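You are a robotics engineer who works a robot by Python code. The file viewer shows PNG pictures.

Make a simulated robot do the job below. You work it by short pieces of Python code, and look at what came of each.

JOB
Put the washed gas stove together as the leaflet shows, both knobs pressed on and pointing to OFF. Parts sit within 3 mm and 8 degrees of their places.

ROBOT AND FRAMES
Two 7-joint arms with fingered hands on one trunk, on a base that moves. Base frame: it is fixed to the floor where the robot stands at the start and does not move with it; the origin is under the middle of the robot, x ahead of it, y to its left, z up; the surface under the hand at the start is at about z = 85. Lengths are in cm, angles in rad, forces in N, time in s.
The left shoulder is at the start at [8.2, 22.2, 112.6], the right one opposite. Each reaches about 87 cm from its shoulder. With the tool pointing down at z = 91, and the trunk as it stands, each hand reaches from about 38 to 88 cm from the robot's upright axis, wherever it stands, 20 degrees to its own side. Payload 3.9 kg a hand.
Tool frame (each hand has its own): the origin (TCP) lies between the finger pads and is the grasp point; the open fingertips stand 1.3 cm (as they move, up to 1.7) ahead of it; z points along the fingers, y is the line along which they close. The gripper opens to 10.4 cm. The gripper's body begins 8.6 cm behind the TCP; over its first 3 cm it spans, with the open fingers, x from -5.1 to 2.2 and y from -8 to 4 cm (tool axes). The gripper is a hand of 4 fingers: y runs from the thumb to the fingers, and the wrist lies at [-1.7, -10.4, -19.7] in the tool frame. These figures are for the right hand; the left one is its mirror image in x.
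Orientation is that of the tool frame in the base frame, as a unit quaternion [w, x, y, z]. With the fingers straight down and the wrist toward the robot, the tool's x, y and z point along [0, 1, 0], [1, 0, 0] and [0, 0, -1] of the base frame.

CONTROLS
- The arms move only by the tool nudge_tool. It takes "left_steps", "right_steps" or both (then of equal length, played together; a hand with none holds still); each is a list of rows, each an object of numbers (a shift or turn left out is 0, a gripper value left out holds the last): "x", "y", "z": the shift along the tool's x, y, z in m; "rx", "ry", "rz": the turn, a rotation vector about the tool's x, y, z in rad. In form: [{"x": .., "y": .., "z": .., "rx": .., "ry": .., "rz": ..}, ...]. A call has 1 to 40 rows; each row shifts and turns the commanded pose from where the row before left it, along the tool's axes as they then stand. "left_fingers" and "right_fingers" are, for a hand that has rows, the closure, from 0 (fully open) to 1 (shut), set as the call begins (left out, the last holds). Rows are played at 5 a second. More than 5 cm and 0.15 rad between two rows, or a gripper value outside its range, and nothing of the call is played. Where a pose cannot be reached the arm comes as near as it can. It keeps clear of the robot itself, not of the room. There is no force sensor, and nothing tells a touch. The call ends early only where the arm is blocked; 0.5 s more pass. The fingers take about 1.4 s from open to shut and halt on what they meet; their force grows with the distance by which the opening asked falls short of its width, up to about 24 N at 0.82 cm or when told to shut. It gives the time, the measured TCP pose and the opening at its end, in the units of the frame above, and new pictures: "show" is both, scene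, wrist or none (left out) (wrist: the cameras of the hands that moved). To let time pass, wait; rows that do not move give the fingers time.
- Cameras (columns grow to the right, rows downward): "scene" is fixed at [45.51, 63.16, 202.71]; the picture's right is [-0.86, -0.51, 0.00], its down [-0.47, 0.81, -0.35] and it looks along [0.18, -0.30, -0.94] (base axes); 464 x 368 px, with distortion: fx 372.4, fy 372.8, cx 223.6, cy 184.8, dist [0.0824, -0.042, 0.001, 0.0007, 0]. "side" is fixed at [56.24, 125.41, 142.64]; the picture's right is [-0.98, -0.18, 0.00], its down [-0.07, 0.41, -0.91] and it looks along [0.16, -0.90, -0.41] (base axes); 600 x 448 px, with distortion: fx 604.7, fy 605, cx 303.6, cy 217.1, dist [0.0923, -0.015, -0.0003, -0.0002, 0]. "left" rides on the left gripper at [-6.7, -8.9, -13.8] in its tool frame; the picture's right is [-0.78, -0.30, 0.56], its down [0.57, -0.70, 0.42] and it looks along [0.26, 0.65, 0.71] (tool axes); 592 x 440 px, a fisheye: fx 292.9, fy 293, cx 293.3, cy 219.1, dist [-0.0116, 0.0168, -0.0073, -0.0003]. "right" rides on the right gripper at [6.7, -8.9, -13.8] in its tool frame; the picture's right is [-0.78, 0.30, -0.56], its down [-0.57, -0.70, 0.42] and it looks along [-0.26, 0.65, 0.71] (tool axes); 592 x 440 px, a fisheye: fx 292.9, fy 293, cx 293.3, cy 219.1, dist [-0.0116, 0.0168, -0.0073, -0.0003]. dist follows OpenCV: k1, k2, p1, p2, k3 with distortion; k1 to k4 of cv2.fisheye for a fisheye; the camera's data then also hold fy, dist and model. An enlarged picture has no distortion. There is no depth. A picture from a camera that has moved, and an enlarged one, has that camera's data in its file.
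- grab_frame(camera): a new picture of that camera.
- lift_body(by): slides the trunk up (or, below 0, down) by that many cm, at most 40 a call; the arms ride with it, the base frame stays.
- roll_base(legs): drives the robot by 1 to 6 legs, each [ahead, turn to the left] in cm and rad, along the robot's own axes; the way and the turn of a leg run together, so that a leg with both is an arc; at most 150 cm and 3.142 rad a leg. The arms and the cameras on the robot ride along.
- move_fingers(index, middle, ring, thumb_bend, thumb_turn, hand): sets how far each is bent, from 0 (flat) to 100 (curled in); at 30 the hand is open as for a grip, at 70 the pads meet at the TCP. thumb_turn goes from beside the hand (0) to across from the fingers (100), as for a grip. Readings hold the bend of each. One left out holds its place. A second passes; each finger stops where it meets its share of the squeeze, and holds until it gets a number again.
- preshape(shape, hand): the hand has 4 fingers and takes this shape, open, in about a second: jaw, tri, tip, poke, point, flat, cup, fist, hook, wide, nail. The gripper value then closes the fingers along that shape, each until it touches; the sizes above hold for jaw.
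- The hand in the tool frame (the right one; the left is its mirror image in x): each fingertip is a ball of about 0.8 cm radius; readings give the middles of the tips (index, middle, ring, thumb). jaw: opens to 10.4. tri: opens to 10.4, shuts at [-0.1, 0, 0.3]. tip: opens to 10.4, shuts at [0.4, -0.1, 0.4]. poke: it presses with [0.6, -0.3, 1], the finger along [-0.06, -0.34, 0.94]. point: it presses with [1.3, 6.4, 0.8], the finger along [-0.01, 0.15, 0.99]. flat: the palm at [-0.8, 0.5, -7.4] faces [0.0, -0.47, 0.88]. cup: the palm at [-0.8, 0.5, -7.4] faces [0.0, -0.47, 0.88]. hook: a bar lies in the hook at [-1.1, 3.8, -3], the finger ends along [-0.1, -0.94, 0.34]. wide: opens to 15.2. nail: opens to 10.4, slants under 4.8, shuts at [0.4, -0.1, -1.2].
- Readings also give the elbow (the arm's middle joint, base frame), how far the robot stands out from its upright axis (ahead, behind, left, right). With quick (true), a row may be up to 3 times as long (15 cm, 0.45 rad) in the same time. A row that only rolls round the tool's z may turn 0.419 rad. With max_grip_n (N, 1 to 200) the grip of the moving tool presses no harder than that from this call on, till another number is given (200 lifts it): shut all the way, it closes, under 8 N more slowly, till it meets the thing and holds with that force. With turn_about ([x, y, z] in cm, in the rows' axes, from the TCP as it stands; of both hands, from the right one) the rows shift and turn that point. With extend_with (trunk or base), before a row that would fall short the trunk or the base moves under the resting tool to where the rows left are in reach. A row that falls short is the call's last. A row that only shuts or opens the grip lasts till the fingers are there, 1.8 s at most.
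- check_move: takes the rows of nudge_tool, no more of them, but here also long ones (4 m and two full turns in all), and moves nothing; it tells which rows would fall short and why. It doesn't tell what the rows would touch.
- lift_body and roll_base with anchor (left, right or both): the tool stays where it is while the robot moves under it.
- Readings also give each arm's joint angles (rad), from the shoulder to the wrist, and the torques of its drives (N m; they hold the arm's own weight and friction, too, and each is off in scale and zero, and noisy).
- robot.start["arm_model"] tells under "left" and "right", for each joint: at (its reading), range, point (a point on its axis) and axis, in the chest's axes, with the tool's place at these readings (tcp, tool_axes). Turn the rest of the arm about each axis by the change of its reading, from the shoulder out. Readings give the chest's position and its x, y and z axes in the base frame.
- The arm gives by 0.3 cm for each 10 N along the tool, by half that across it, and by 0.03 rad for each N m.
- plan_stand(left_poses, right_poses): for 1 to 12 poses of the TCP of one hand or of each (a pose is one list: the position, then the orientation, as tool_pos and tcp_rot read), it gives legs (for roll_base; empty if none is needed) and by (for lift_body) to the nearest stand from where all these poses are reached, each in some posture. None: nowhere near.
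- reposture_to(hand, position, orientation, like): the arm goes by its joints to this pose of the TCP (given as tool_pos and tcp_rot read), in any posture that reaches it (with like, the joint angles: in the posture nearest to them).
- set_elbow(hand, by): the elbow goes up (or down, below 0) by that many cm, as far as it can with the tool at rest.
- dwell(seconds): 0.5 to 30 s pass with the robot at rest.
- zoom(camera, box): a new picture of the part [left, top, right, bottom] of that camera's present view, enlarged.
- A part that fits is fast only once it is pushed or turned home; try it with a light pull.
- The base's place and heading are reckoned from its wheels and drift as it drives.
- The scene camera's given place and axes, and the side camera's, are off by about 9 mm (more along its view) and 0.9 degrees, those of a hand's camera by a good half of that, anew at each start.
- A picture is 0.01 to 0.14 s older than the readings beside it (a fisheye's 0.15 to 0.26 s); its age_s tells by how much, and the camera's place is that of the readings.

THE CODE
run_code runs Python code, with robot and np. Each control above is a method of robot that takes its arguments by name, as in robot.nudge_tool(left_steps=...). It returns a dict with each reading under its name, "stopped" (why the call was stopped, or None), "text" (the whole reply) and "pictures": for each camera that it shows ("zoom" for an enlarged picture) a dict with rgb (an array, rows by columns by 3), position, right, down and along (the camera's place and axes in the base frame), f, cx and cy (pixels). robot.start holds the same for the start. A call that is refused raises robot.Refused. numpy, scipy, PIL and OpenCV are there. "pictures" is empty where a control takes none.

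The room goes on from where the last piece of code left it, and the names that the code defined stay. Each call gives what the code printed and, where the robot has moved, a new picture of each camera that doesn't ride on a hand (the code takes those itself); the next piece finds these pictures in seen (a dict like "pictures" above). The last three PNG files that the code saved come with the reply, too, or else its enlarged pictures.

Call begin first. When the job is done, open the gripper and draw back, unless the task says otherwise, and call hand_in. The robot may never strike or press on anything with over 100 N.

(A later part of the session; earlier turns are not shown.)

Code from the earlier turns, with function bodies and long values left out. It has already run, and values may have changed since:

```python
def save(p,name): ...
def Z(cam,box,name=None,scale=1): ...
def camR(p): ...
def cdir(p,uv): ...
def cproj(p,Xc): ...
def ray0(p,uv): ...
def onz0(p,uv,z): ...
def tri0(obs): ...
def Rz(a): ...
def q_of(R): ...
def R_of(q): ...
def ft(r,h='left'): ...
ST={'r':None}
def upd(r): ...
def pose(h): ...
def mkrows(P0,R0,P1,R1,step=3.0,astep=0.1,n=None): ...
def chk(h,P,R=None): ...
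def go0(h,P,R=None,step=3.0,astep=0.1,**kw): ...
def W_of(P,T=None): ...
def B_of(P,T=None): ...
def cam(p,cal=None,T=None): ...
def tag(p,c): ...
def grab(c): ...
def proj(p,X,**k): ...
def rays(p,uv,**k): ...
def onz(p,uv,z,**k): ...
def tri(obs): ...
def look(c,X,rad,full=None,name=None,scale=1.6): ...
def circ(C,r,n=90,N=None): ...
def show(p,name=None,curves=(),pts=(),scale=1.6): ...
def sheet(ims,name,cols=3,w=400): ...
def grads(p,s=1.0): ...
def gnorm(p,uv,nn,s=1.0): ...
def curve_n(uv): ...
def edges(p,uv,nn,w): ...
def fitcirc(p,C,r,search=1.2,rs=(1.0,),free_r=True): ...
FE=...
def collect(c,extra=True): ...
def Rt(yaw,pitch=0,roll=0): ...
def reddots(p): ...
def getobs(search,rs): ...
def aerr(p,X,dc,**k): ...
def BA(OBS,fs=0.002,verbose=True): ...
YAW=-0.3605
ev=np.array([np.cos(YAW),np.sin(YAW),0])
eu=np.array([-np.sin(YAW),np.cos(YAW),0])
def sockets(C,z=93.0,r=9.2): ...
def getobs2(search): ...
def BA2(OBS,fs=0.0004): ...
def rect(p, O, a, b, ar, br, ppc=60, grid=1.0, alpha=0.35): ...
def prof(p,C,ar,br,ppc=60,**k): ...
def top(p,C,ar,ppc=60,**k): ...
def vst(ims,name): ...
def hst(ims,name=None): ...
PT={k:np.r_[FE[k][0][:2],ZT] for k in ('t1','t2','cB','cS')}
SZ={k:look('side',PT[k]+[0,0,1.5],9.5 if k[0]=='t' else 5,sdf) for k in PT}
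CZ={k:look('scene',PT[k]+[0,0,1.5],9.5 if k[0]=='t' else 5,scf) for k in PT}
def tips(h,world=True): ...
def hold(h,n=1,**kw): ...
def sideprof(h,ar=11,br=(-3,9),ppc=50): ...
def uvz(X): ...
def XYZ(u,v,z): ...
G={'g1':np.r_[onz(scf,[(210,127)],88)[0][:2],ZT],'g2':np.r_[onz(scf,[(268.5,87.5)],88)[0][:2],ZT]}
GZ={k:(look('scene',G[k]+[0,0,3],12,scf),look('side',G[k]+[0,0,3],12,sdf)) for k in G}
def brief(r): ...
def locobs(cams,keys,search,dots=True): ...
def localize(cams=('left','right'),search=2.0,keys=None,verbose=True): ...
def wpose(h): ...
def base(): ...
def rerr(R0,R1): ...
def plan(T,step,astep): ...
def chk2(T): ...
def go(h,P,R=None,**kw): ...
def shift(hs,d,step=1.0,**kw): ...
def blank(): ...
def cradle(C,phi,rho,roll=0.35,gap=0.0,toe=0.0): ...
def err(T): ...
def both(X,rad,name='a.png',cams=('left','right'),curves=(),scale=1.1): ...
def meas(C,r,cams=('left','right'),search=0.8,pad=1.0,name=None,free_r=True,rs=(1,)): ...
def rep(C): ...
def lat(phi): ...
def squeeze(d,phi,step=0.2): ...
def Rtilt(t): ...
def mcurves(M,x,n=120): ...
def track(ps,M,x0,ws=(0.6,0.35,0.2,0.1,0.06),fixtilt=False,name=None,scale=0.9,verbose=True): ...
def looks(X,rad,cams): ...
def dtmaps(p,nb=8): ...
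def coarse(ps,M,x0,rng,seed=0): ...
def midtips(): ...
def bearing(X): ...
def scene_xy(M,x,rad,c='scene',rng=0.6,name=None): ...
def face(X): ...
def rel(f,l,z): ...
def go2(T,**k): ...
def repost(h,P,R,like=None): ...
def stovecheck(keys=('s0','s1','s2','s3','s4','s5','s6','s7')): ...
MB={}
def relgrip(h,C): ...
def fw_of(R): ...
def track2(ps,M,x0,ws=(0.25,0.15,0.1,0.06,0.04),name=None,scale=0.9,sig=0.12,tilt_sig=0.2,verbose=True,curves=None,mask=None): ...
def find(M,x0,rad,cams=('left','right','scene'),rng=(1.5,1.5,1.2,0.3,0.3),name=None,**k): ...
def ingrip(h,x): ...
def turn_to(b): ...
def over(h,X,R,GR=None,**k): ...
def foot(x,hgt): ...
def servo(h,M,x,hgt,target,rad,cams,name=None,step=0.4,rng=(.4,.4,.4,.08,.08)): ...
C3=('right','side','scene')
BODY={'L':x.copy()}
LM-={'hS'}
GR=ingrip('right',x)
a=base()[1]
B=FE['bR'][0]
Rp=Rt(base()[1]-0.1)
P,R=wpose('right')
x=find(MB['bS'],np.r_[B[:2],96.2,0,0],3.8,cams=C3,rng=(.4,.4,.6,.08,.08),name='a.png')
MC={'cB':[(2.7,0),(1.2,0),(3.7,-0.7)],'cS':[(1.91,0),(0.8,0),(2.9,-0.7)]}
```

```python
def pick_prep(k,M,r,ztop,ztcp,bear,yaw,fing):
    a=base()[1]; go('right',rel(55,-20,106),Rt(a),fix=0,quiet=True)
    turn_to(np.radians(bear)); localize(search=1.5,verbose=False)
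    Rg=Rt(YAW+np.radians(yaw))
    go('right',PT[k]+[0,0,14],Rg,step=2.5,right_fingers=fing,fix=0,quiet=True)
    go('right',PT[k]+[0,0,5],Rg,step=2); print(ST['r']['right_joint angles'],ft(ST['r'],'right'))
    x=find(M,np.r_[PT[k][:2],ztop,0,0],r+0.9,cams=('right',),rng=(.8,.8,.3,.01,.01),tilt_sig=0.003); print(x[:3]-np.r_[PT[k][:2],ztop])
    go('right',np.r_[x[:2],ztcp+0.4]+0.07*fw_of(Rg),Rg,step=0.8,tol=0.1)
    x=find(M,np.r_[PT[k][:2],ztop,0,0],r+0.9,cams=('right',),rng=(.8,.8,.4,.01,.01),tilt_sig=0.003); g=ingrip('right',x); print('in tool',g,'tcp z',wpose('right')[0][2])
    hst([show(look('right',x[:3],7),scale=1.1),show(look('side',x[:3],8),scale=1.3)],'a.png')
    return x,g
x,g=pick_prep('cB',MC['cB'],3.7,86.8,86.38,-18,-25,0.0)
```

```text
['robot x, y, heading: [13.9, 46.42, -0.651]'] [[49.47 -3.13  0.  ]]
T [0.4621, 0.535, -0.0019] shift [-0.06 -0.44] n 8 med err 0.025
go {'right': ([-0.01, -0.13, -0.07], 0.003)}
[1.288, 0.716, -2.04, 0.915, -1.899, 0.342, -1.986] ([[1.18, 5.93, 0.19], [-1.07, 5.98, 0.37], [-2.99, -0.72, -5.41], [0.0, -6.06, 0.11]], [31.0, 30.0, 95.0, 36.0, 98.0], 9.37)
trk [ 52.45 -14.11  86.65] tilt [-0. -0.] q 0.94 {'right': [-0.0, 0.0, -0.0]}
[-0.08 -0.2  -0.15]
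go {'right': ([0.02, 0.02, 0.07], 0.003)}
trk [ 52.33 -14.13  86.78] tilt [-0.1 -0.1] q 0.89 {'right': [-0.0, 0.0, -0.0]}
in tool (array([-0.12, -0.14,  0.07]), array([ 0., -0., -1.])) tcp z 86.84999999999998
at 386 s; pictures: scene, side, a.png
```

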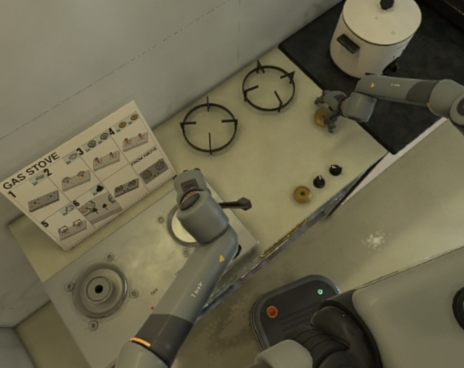

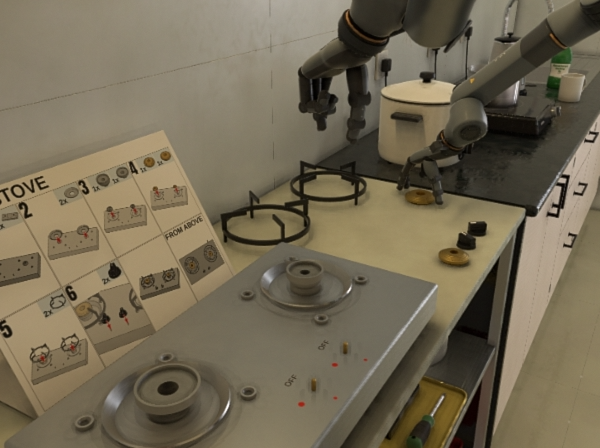

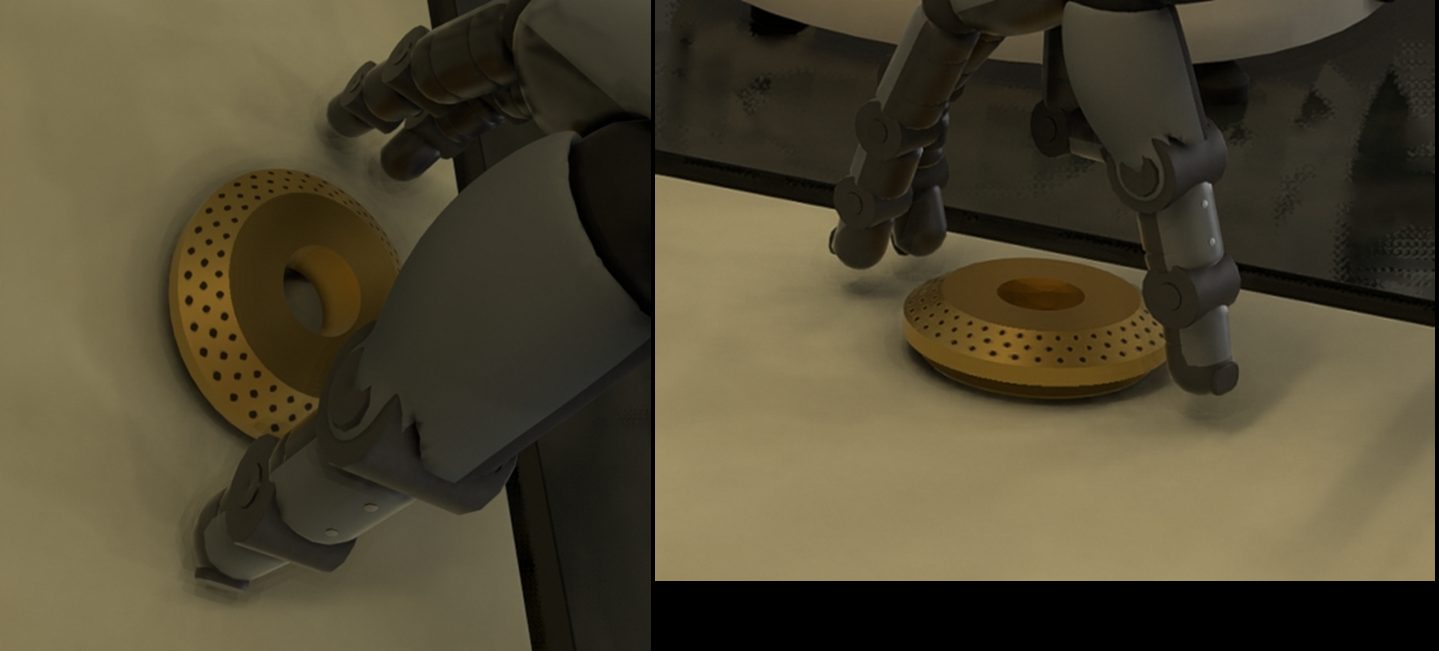

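```python
P,R=wpose('right'); shift('right',R@np.array([-0.1,-0.07,0.52]),step=0.2); print(wpose('right')[0])
hold('right',8,right_fingers=1.0,max_grip_n=12); print(ft(ST['r'],'right')); LM-={'cB'}
shift('right',[0,0,2],step=0.4); print(ft(ST['r'],'right'))
x=find(MC['cB'],np.r_[x[:2],88.8,0,0],4.6,cams=('right','side'),rng=(.7,.7,.7,.2,.2),name='a.png'); GR=ingrip('right',x); print(GR)
```

```text
[ 52.5  -14.06  86.31]
([[1.1, 4.16, 0.38], [-1.21, 4.08, 0.32], [-2.95, -0.73, -6.17], [-0.03, -4.08, 0.35]], [44.0, 45.0, 100.0, 46.0, 99.0], 6.46)
([[1.1, 4.16, 0.38], [-1.21, 4.08, 0.32], [-2.95, -0.51, -6.39], [-0.03, -4.08, 0.35]], [44.0, 45.0, 100.0, 46.0, 99.0], 6.46)
trk [ 52.67 -14.43  88.63] tilt [ 0.2 -0.3] q 0.88 {'right': [-0.12, 0.03, -0.05]}
(array([-0.13,  0.18, -0.17]), array([-0.01, -0.  , -1.  ]))
at 393 s; pictures: scene, side, a.png
```

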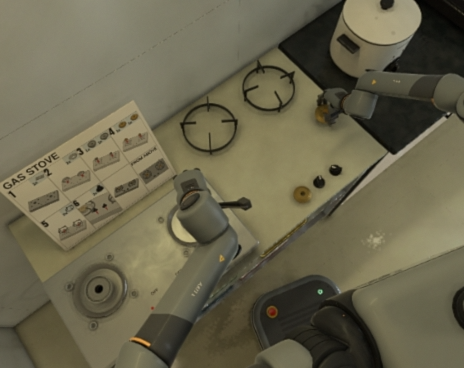

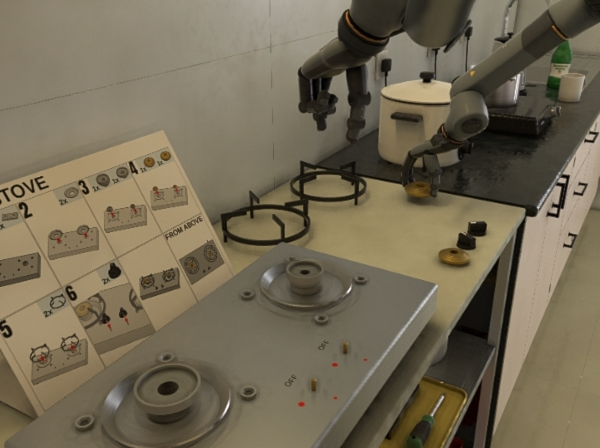

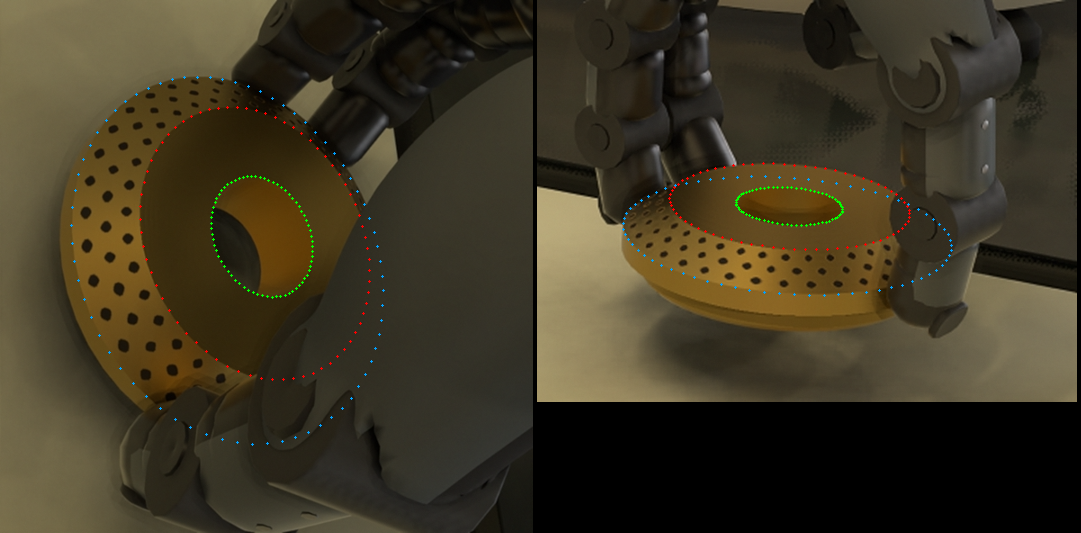

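```python
for i in range(2):
    upd(robot.dwell(seconds=3))
    x=find(MC['cB'],x,4.6,cams=('right','side'),rng=(.3,.3,.5,.1,.1)); print(ingrip('right',x),ft(ST['r'],'right'))
blank()
```

```text
trk [ 52.65 -14.42  88.61] tilt [ 0.3 -0.1] q 0.89 {'right': [-0.11, 0.02, -0.04]}
(array([-0.13,  0.17, -0.18]), array([-0.,  0., -1.])) ([[1.1, 4.16, 0.38], [-1.21, 4.08, 0.32], [-2.95, -0.51, -6.39], [-0.03, -4.08, 0.35]], [44.0, 45.0, 100.0, 46.0, 99.0], 6.46)
trk [ 52.65 -14.41  88.61] tilt [ 0.3 -0.1] q 0.88 {'right': [-0.11, 0.02, -0.03]}
(array([-0.13,  0.17, -0.2 ]), array([-0.,  0., -1.])) ([[1.1, 4.16, 0.38], [-1.21, 4.08, 0.32], [-2.95, -0.51, -6.39], [-0.03, -4.08, 0.35]], [44.0, 45.0, 100.0, 46.0, 99.0], 6.46)
at 399 s; pictures: scene, side, z.png
```

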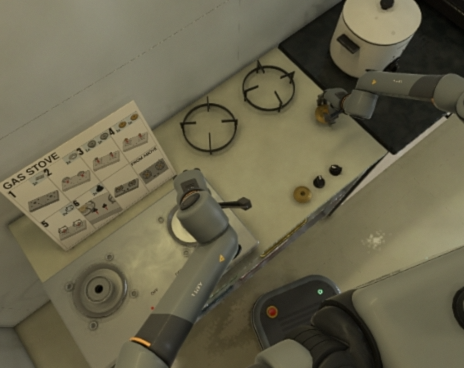

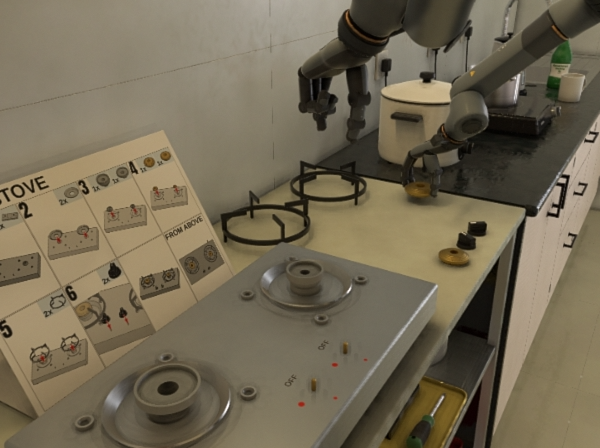

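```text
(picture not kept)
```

```python
shift('right',[0,0,14.5],step=1.5)
a=base()[1]; go('right',rel(62,-18,103),Rt(a-0.1),fix=0,step=2)
turn_to(np.radians(57))
O=localize(search=1.5,verbose=False)
B=BODY['L'][:3]; Rp=Rt(base()[1]-0.1)
over('right',B+[0,0,1.8+1.8],Rp,step=1.5)
P,R=wpose('right'); x=find(MC['cB'],np.r_[P+R@GR[0],0,0],4.6,cams=C3,rng=(.6,.6,.6,.1,.1)); print(x[:3]-B,ingrip('right',x))
x=servo('right',MC['cB'],x,1.8,B+[0,0,0.3],4.6,C3,name='a.png')
if np.linalg.norm((foot(x,1.8)-B)[:2])>0.08: x=servo('right',MC['cB'],x,1.8,B+[0,0,0.2],4.6,C3,name='a.png')
p=look('side',B+[0,0,1],7,name='b.png',scale=1.3)
```

```text
go {'right': ([0.12, 0.03, 0.2], 0.006)}
['robot x, y, heading: [13.62, 46.05, 0.671]'] [[48.56 -3.16  0.  ]]
T [0.3158, 0.6535, -0.0075] shift [ 0.26 -0.29] n 6 med err 0.026
go {'right': ([-0.0, 0.01, 0.01], 0.005)}
trk [ 81.46  73.21 100.08] tilt [0.1 0.3] q 0.89 {'right': [0.04, -0.03, -0.08]}
[-0.28  0.25  3.96] (array([ 0.17,  0.09, -0.44]), array([-0., -0., -1.]))
trk [81.79 72.99 98.38] tilt [0.  0.4] q 0.86 {'right': [-0.03, 0.03, -0.11]}
  foot-target [0.04 0.02 0.16]
at 412 s; pictures: scene, side, a.png, b.png
```

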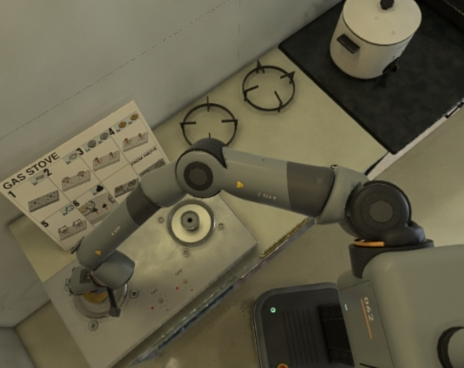

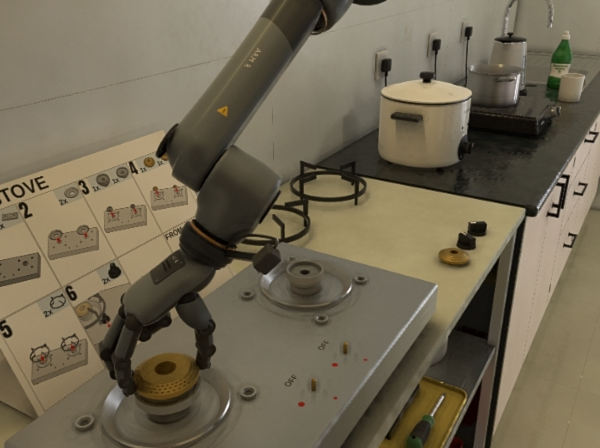

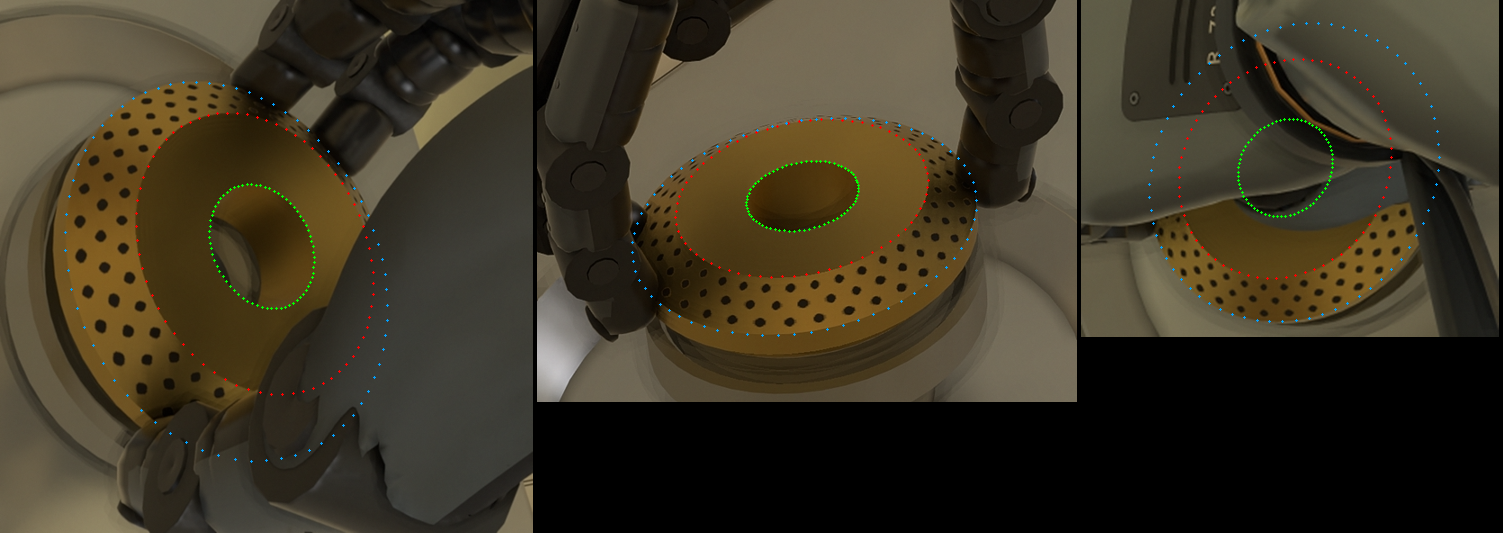

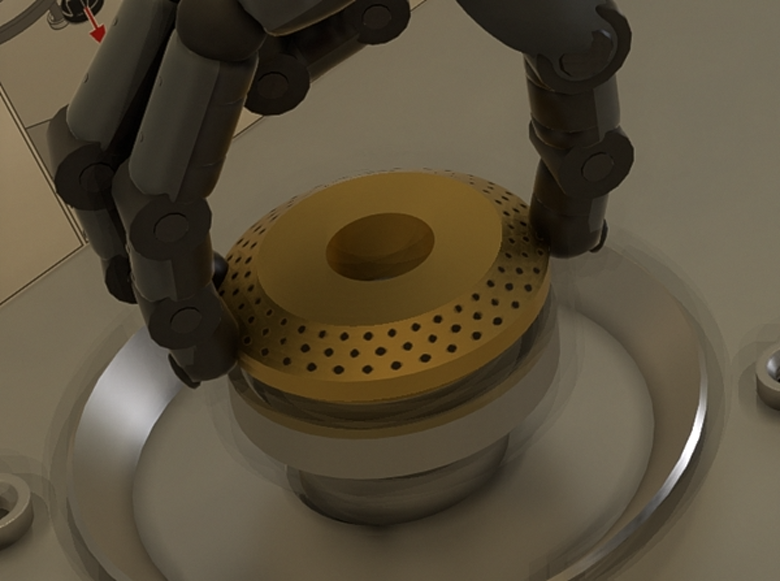

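```python
x=servo('right',MC['cB'],x,1.8,B+[0,0,-0.6],4.6,C3,step=0.15); print(ft(ST['r'],'right'))
hold('right',5,right_fingers=0.05); print(ft(ST['r'],'right'))
shift('right',[0,0,8],step=1.2)
x=find(MC['cB'],np.r_[B[:2],97.4,0,0],4.6,cams=C3,rng=(.4,.4,.6,.12,.12),name='a.png'); print(x[:3]-B); CAP={'L':x.copy()}
p=look('side',B+[0,0,0],7,name='b.png',scale=1.3)
```

```text
trk [81.67 72.98 97.4 ] tilt [0.1 0.1] q 0.88 {'right': [-0.05, -0.07, -0.01]}
  foot-target [-0.07  0.02  0.08]
([[1.1, 4.16, 0.38], [-1.11, 4.1, 0.35], [-2.98, -0.45, -6.44], [-0.11, -4.1, 0.36]], [44.0, 45.0, 100.0, 46.0, 100.0], 6.43)
([[1.25, 5.73, 0.34], [-1.14, 5.68, 0.38], [-2.96, -0.67, -5.45], [-0.04, -5.87, 0.15]], [32.0, 32.0, 95.0, 33.0, 98.0], 9.84)
trk [81.62 72.98 97.32] tilt [0.1 0.1] q 0.90 {'right': [0.05, 0.04, 0.04]}
[-0.12  0.02  1.2 ]
at 419 s; pictures: scene, side, a.png, b.png
```

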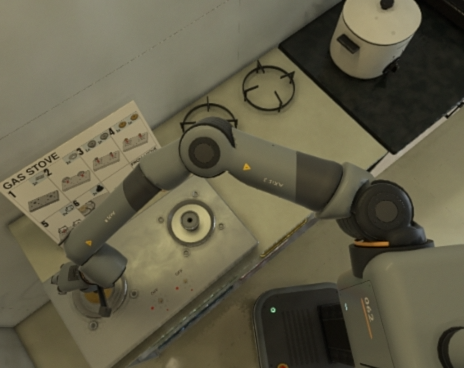

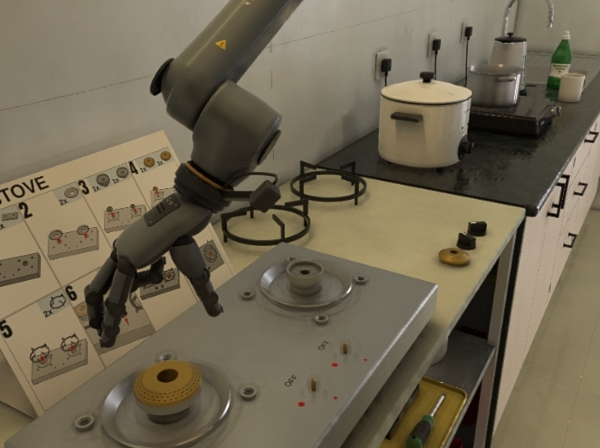

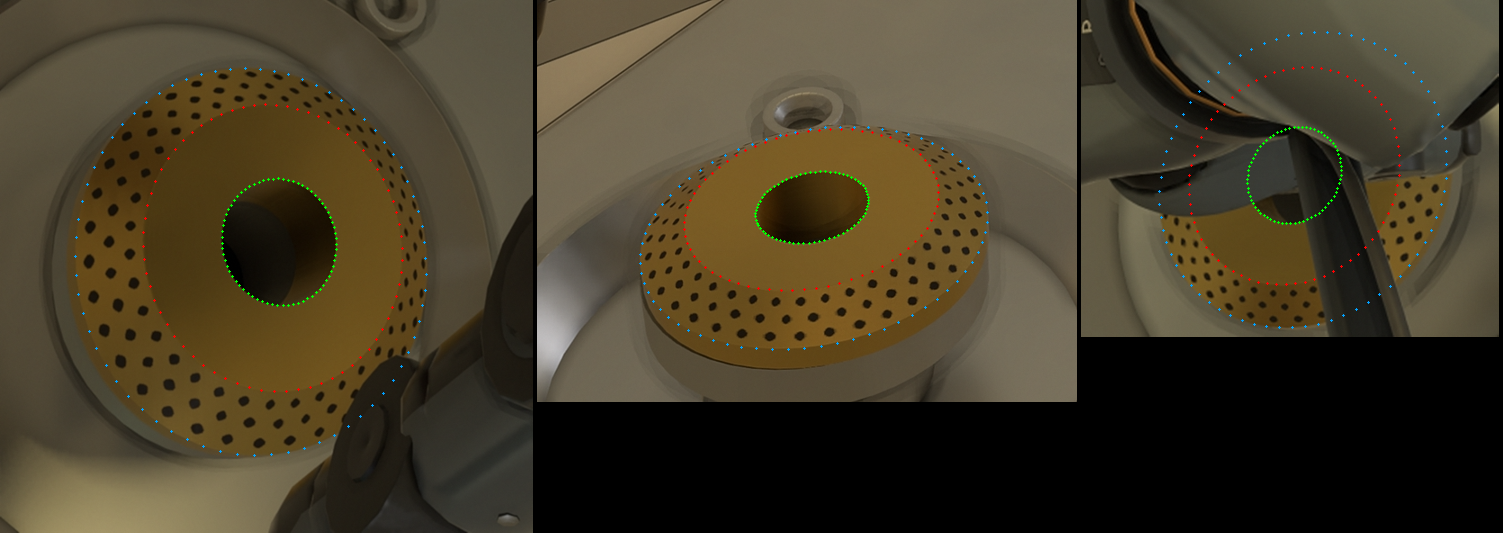

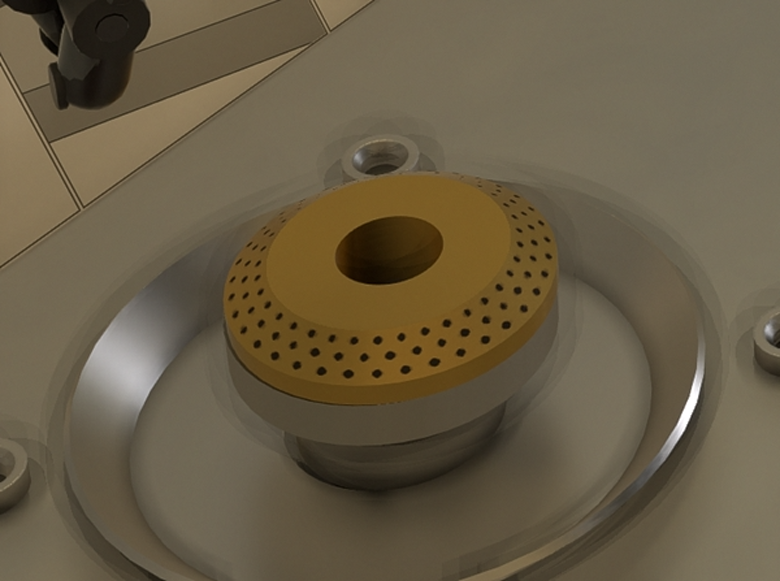

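```python
x,g=pick_prep('cS',MC['cS'],2.9,86.8,86.38,0,-5,0.12)
```

```text
['robot x, y, heading: [13.51, 46.07, -0.341]'] [[48.62 -3.18  0.  ]]
T [0.2192, 0.739, -0.0075] shift [-0.1   0.09] n 11 med err 0.01
go {'right': ([0.15, -0.13, -0.1], 0.005)}
[1.566, 0.651, -2.414, 2.007, -2.862, 0.998, -0.572] ([[1.15, 5.3, 0.42], [-1.13, 5.4, 0.41], [-2.96, -0.67, -5.45], [0.09, -5.47, 0.28]], [35.0, 35.0, 95.0, 34.0, 98.0], 9.21)
trk [45.9  15.85 86.74] tilt [ 0. -0.] q 0.94 {'right': [-0.0, -0.0, -0.0]}
[-0.2  -0.08 -0.06]
go {'right': ([0.07, 0.12, 0.0], 0.007)}
trk [46.18 15.94 86.55] tilt [ 0. -0.] q 0.89 {'right': [-0.0, -0.0, -0.0]}
in tool (array([0.06, 0.13, 0.23]), array([ 0.01,  0.  , -1.  ])) tcp z 86.78
at 431 s; pictures: scene, side, a.png
```

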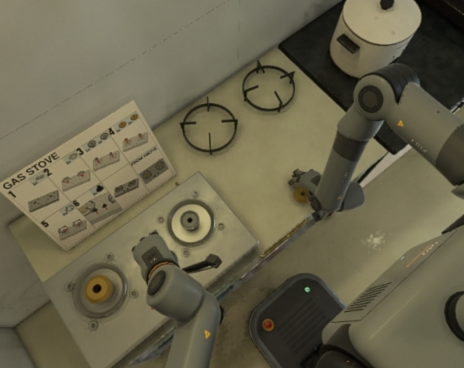

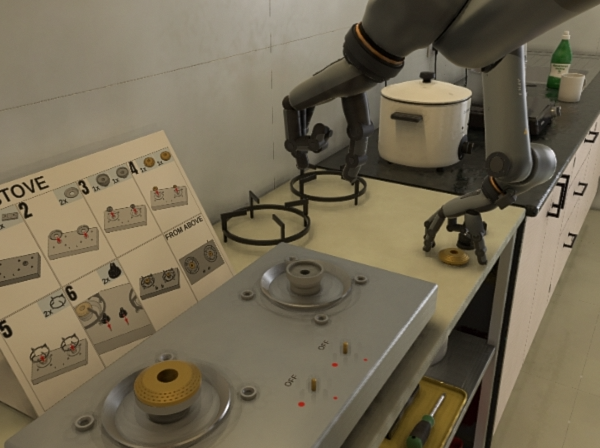

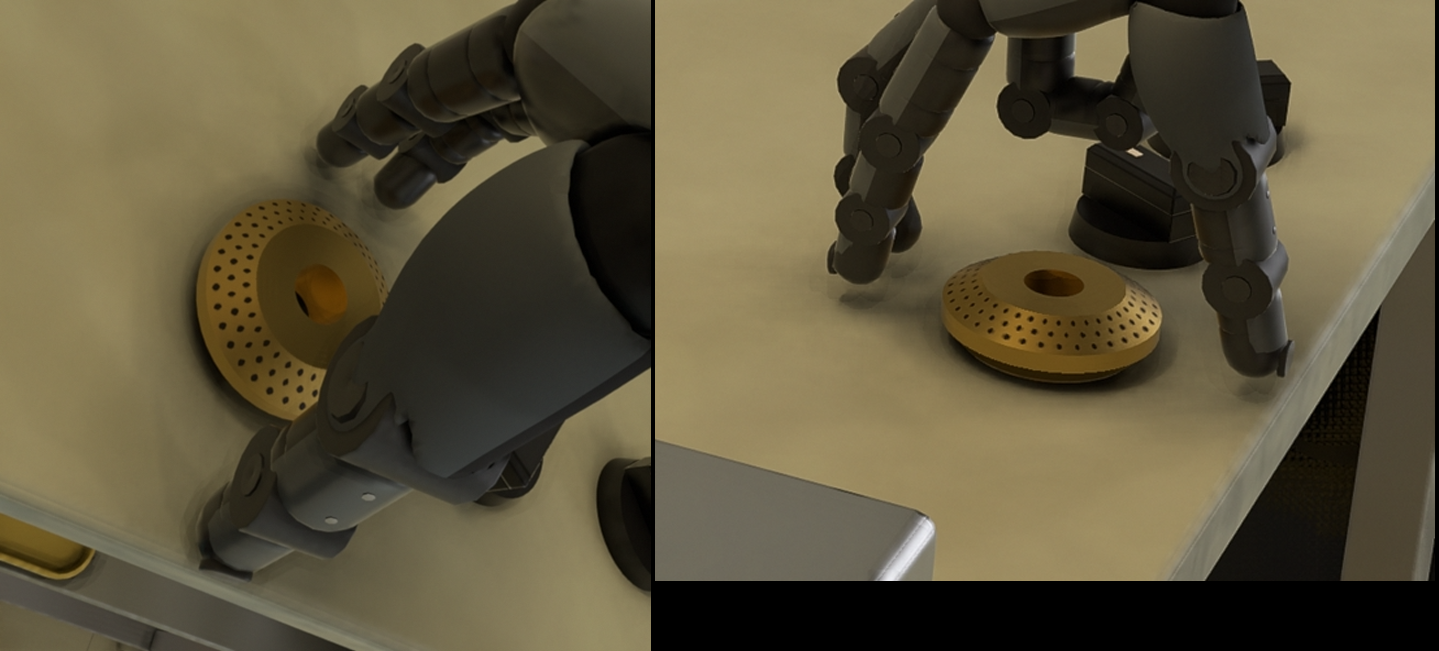

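```python
P,R=wpose('right'); shift('right',R@np.array([0.05,0.1,0.53]),step=0.2); print(wpose('right')[0],brief(ST['r']))
hold('right',8,right_fingers=1.0,max_grip_n=12); print(ft(ST['r'],'right')); LM-={'cS'}
shift('right',[0,0,2],step=0.4); print(ft(ST['r'],'right'),brief(ST['r']))
x=find(MC['cS'],np.r_[x[:2],88.8,0,0],3.8,cams=('right','side'),rng=(.7,.7,.7,.2,.2),name='a.png'); GR=ingrip('right',x); print(GR)
a=base()[1]; P,R=wpose('right'); print(chk2({'right':(P+[0,0,14],R)}),chk2({'right':(P+[0,0,14]+6*ev,R)}))
```

```text
[45.95 15.78 86.32] ['robot x, y, heading: [13.51, 46.07, -0.341]']
([[0.97, 3.24, 0.42], [-1.16, 2.98, 0.41], [-3.06, -0.55, -6.45], [0.06, -3.65, 0.4]], [51.0, 53.0, 100.0, 50.0, 100.0], 4.9)
([[0.97, 3.24, 0.42], [-1.16, 2.98, 0.41], [-3.06, -0.55, -6.45], [0.06, -3.65, 0.4]], [51.0, 53.0, 100.0, 50.0, 100.0], 4.9) ['robot x, y, heading: [13.51, 46.07, -0.341]']
trk [45.85 15.96 88.9 ] tilt [ 0.5 -0. ] q 0.92 {'right': [0.02, 0.05, -0.07]}
(array([ 0.28, -0.25, -0.36]), array([-0.,  0., -1.]))
['every row is in reach'] ['every row is in reach']
at 437 s; pictures: scene, side, a.png
```

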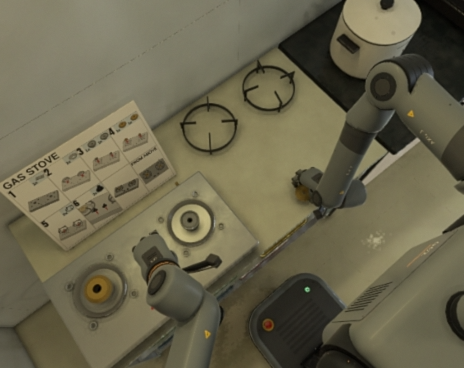

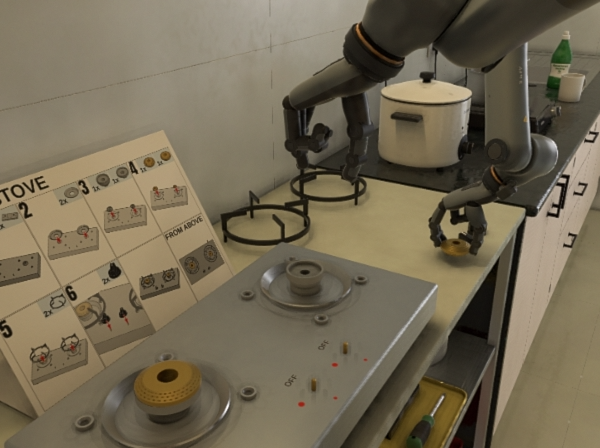

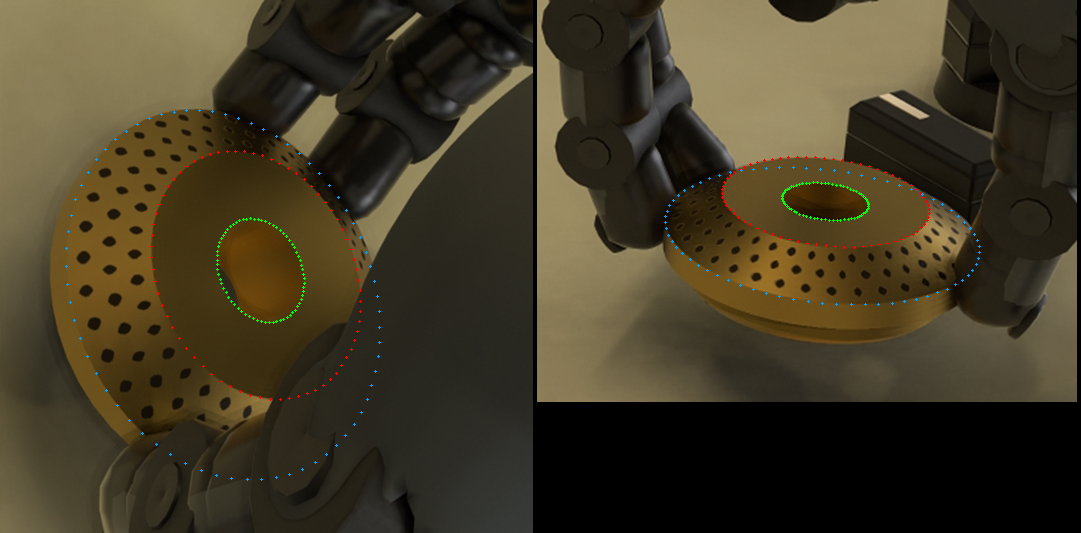

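```python
go('right',P+[0,0,14]+6*ev,R,step=1.5,fix=0)
a=base()[1]; go('right',rel(53,-21,103),Rt(a-0.1),fix=0,step=2)
turn_to(np.radians(40))
O=localize(search=1.5,verbose=False)
B=BODY['R'][:3]; Rp=Rt(base()[1]-0.1)
over('right',B+[0,0,1.8+1.8],Rp,step=1.5)
P,R=wpose('right'); x=find(MC['cS'],np.r_[P+R@GR[0],0,0],3.8,cams=C3,rng=(.6,.6,.6,.1,.1)); print(x[:3]-B,ingrip('right',x))
x=servo('right',MC['cS'],x,1.8,B+[0,0,0.3],3.8,C3,name='a.png')
if np.linalg.norm((foot(x,1.8)-B)[:2])>0.08: x=servo('right',MC['cS'],x,1.8,B+[0,0,0.2],3.8,C3,name='a.png')
p=look('side',B+[0,0,1],7,name='b.png',scale=1.3)
```

```text
go {'right': ([-0.04, 0.21, -0.17], 0.0)}
go {'right': ([0.3, 0.1, 0.17], 0.006)}
['robot x, y, heading: [13.68, 46.52, 0.354]'] [[49.15 -3.3   0.  ]]
T [0.2009, 0.8375, -0.0094] shift [ 0.11 -0.04] n 15 med err 0.071
go {'right': ([-0.01, 0.04, -0.05], 0.005)}
trk [70.93 43.9  99.71] tilt [0.6 0.5] q 0.89 {'right': [0.16, 0.12, -0.06]}
[ 0.07 -0.07  3.6 ] (array([ 0.23, -0.02, -0.35]), array([-0.01,  0.01, -1.  ]))
trk [70.95 43.91 98.24] tilt [0.6 0.4] q 0.88 {'right': [0.1, 0.02, -0.09]}
  foot-target [ 0.07 -0.05  0.03]
trk [70.89 43.86 98.07] tilt [0.5 0.3] q 0.88 {'right': [-0.03, 0.01, -0.11]}
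  foot-target [ 0.01 -0.1  -0.04]
at 448 s; pictures: scene, side, a.png, b.png
```

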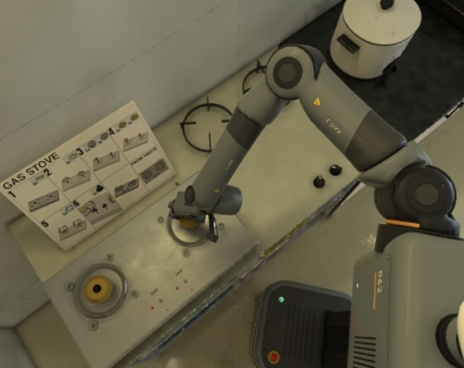

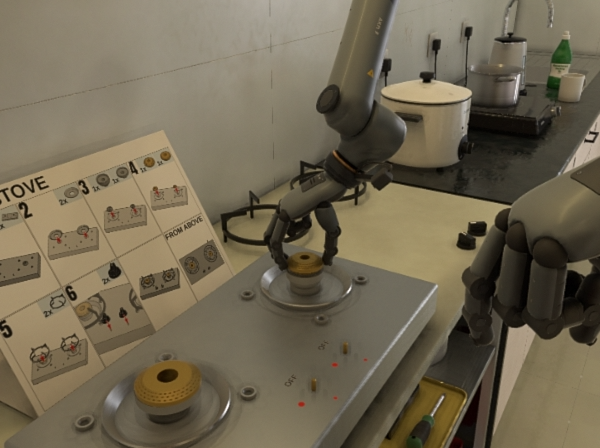

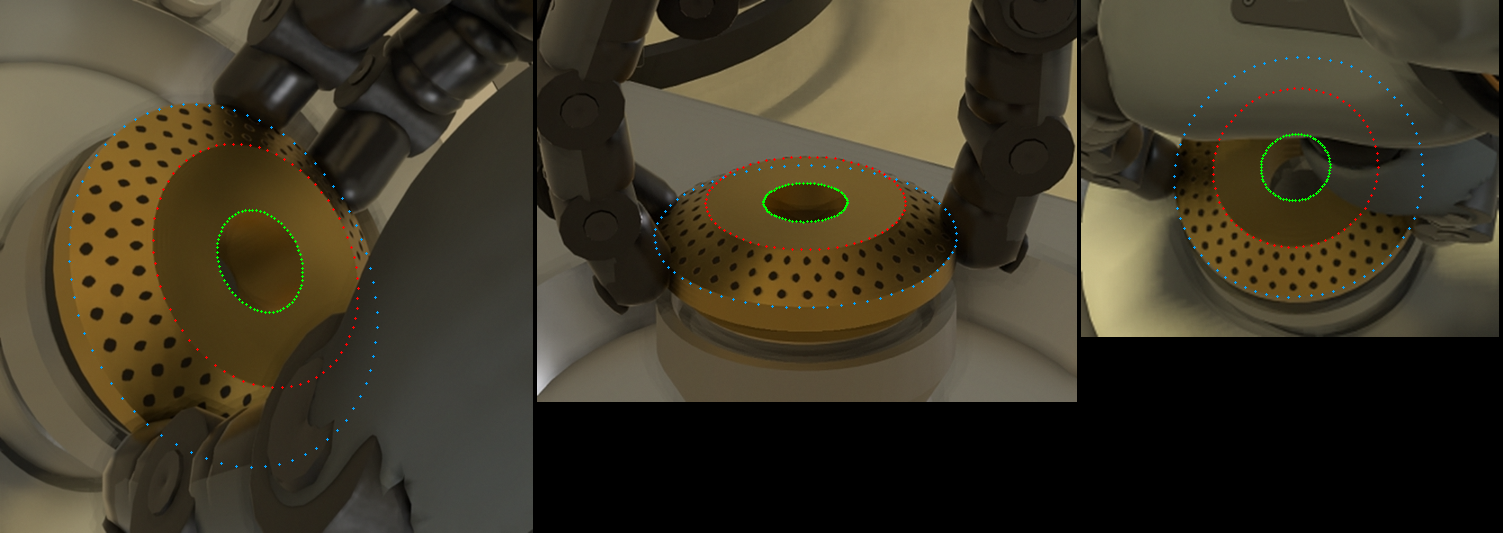

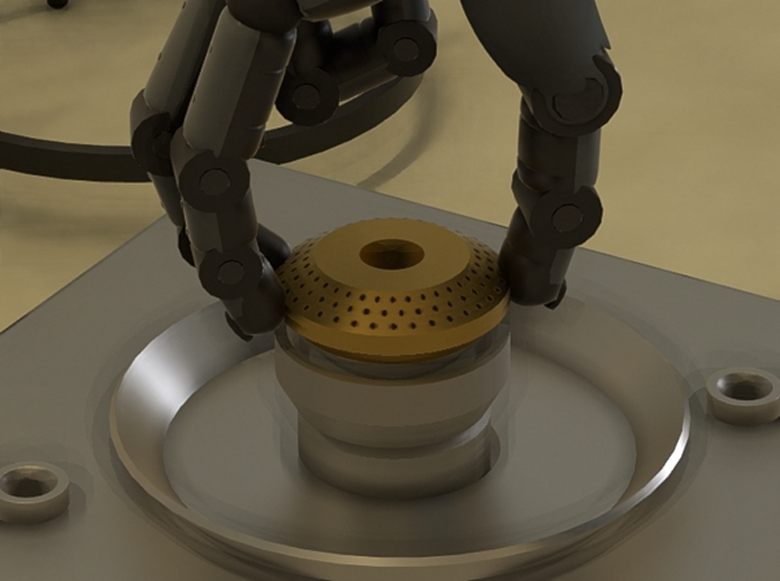

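```python
x=servo('right',MC['cS'],x,1.8,B+[-0.03,0,-0.62],3.8,C3,step=0.15); print(ft(ST['r'],'right'))
hold('right',5,right_fingers=0.15); print(ft(ST['r'],'right'))
shift('right',[0,0,9],step=1.2)
x=find(MC['cS'],np.r_[B[:2],97.4,0,0],3.8,cams=C3,rng=(.4,.4,.6,.12,.12),name='a.png'); print(x[:3]-B,x[:3]-FE['bR'][0]); CAP['R']=x.copy()
p=look('side',B+[0,0,0],7,name='b.png',scale=1.3)
# model of a pan support, fitted on the earlier clear views
def gcurves(x,n=120):
    N=Rtilt(x[3:5])@Rz(x[5]); cs=[circ([0,0,z],r,n) for r,z in ((9.45,3.0),(8.95,3.0),(9.45,2.0))]
    for k in range(4):
        s=np.linspace(0,1,n//6); w=0.22; r0,r1=4.3,9.7
        L=np.r_[np.c_[r0+(r1-r0)*s,w+0*s,6.5+0*s],np.c_[r1-(r1-r0)*s,-w+0*s,6.5+0*s]]
        cs.append(L@Rz(k*np.pi/2).T)
    return [c@N.T+x[:3] for c in cs]
for k,x0 in (('g1',np.r_[G['g1']+0.25*eu+0.15*ev,0,0,YAW-np.radians(35)]),('g2',np.r_[G['g2']+0.15*eu-0.1*ev,0,0,YAW-np.radians(15)])):
    G[k+'x']=track2(list(GZ[k]),None,x0,curves=gcurves,name=k+'.png',scale=1.4); print(uvz(G[k+'x'][:3]),np.degrees(G[k+'x'][5]-YAW))
```

```text
trk [70.9  44.11 97.31] tilt [0.7 0.3] q 0.88 {'right': [0.12, 0.09, -0.03]}
  foot-target [0.06 0.16 0.02]
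([[0.97, 3.24, 0.42], [-1.12, 2.95, 0.41], [-3.06, -0.55, -6.45], [0.06, -3.65, 0.4]], [52.0, 53.0, 100.0, 50.0, 100.0], 4.86)
([[1.26, 5.16, 0.36], [-1.16, 5.15, 0.41], [-2.99, -0.68, -5.43], [-0.02, -5.26, 0.33]], [36.0, 36.0, 95.0, 36.0, 98.0], 8.87)
trk [70.86 44.11 97.29] tilt [0.4 0.2] q 0.97 {'right': [0.04, 0.05, -0.19]}
[-0.    0.14  1.18] [0.05 0.12 3.18]
trk [85.07 10.83 85.01] tilt [ -0.   -0.  -55.7] q 0.74 {}
[[40.14 75.79 85.01]] -35.00191256873305
trk [ 75.04 -13.66  85.06] tilt [  0.    0.  -35.7] q 0.73 {}
[[13.69 75.04 85.06]] -15.078384431676144
at 455 s; pictures: scene, side, b.png, g1.png, g2.png
```

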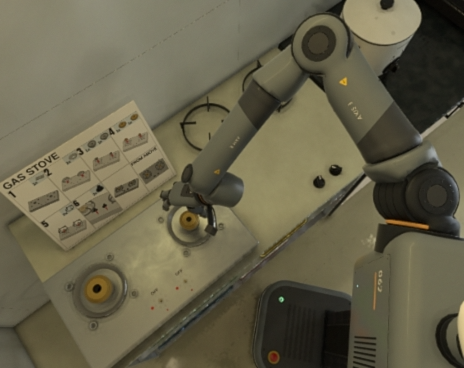

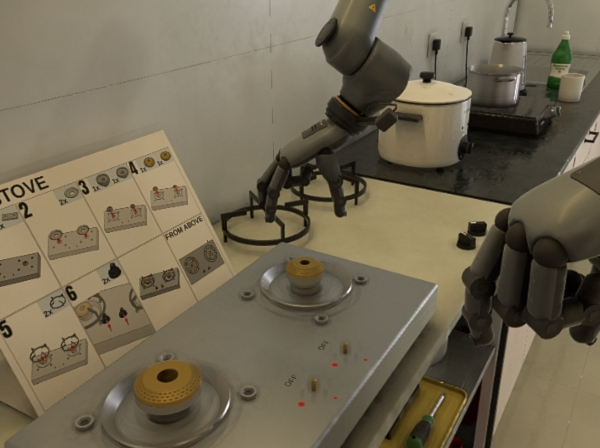

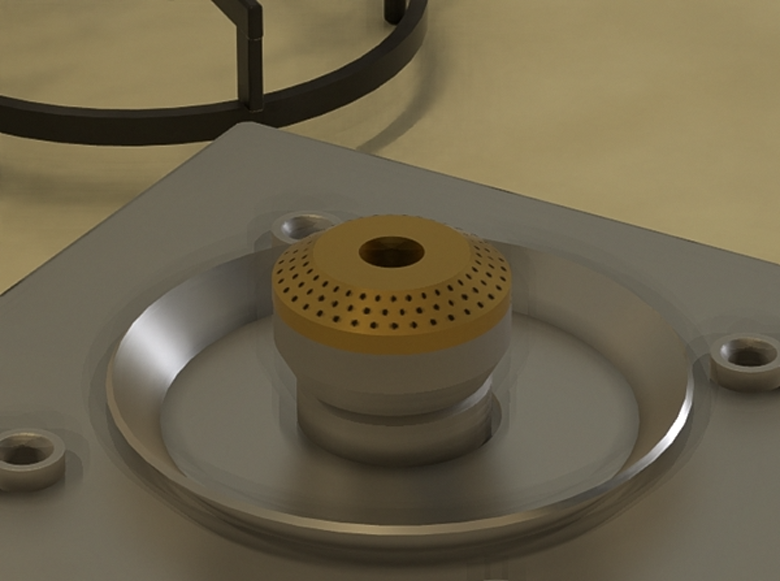

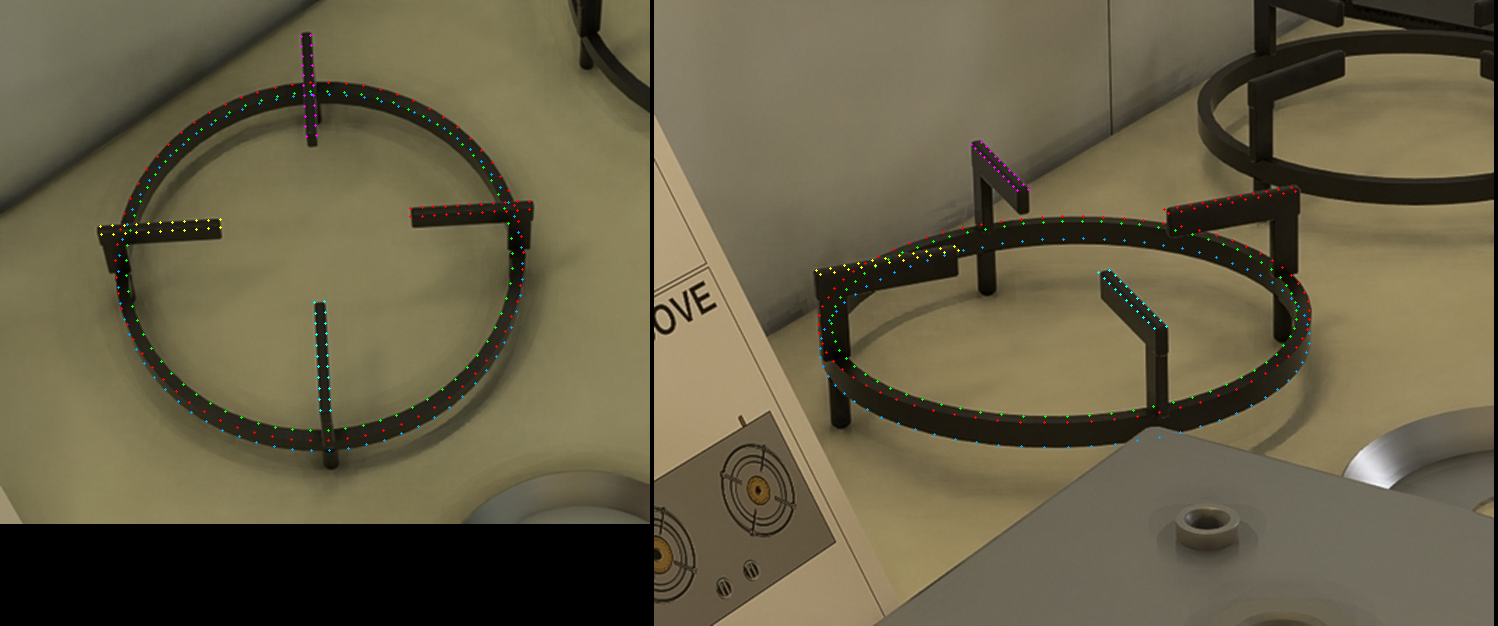

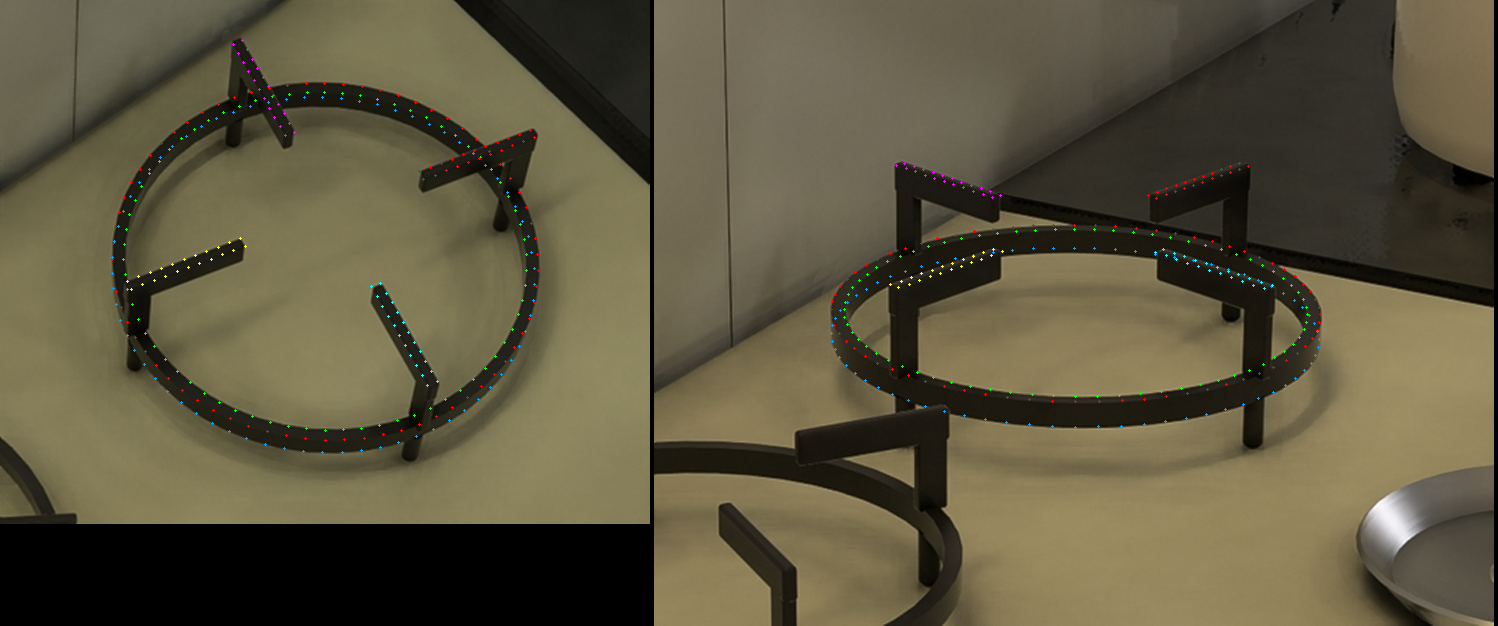

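```python
a=base()[1]
go2({'right':(rel(55,-22,123),Rt(a-0.1)),'left':(rel(48,32,136),Rt(a))},fix=0)
upd(robot.lift_body(by=-18)); print(ST['r']['chest position'],ST['r']['left_elbow'],ST['r']['right_elbow'],wpose('left')[0],wpose('right')[0])
upd(robot.preshape(shape='jaw',hand='right'))
turn_to(np.radians(0)); O=localize(search=1.5,verbose=False)
def dirv(a): return np.array([np.cos(a),np.sin(a),0])
gx=G['g1x']; psi=gx[5]
Pg=gx[:3]+5.8*dirv(psi-np.pi/2)+[0,0,6.3]
print(chk2({'right':(Pg+[0,0,10],Rt(psi))}),chk2({'right':(Pg,Rt(psi))}))
print(ST['r']['right_joint angles'])
```

```text
go {'right': ([-0.14, 0.11, -0.28], 0.006), 'left': ([-0.0, 0.11, 0.15], 0.007)}
[13.75, 46.36, 121.64] [3.19, 96.16, 129.95] [49.06, 11.94, 137.39] [ 48.65  93.47 118.2 ] [ 73.27  45.07 104.76]
['robot x, y, heading: [13.93, 46.17, -0.348]'] [[49.   -2.91  0.  ]]
T [0.1773, 0.661, -0.0098] shift [ 0.   -0.21] n 10 med err 0.038
['every row is in reach'] ['every row is in reach']
[2.089, 1.477, -2.112, 1.977, -1.78, 0.848, -2.046]
at 468 s; pictures: scene, side, 1199_zoom.png, 1200_zoom.png, 1201_zoom.png
```

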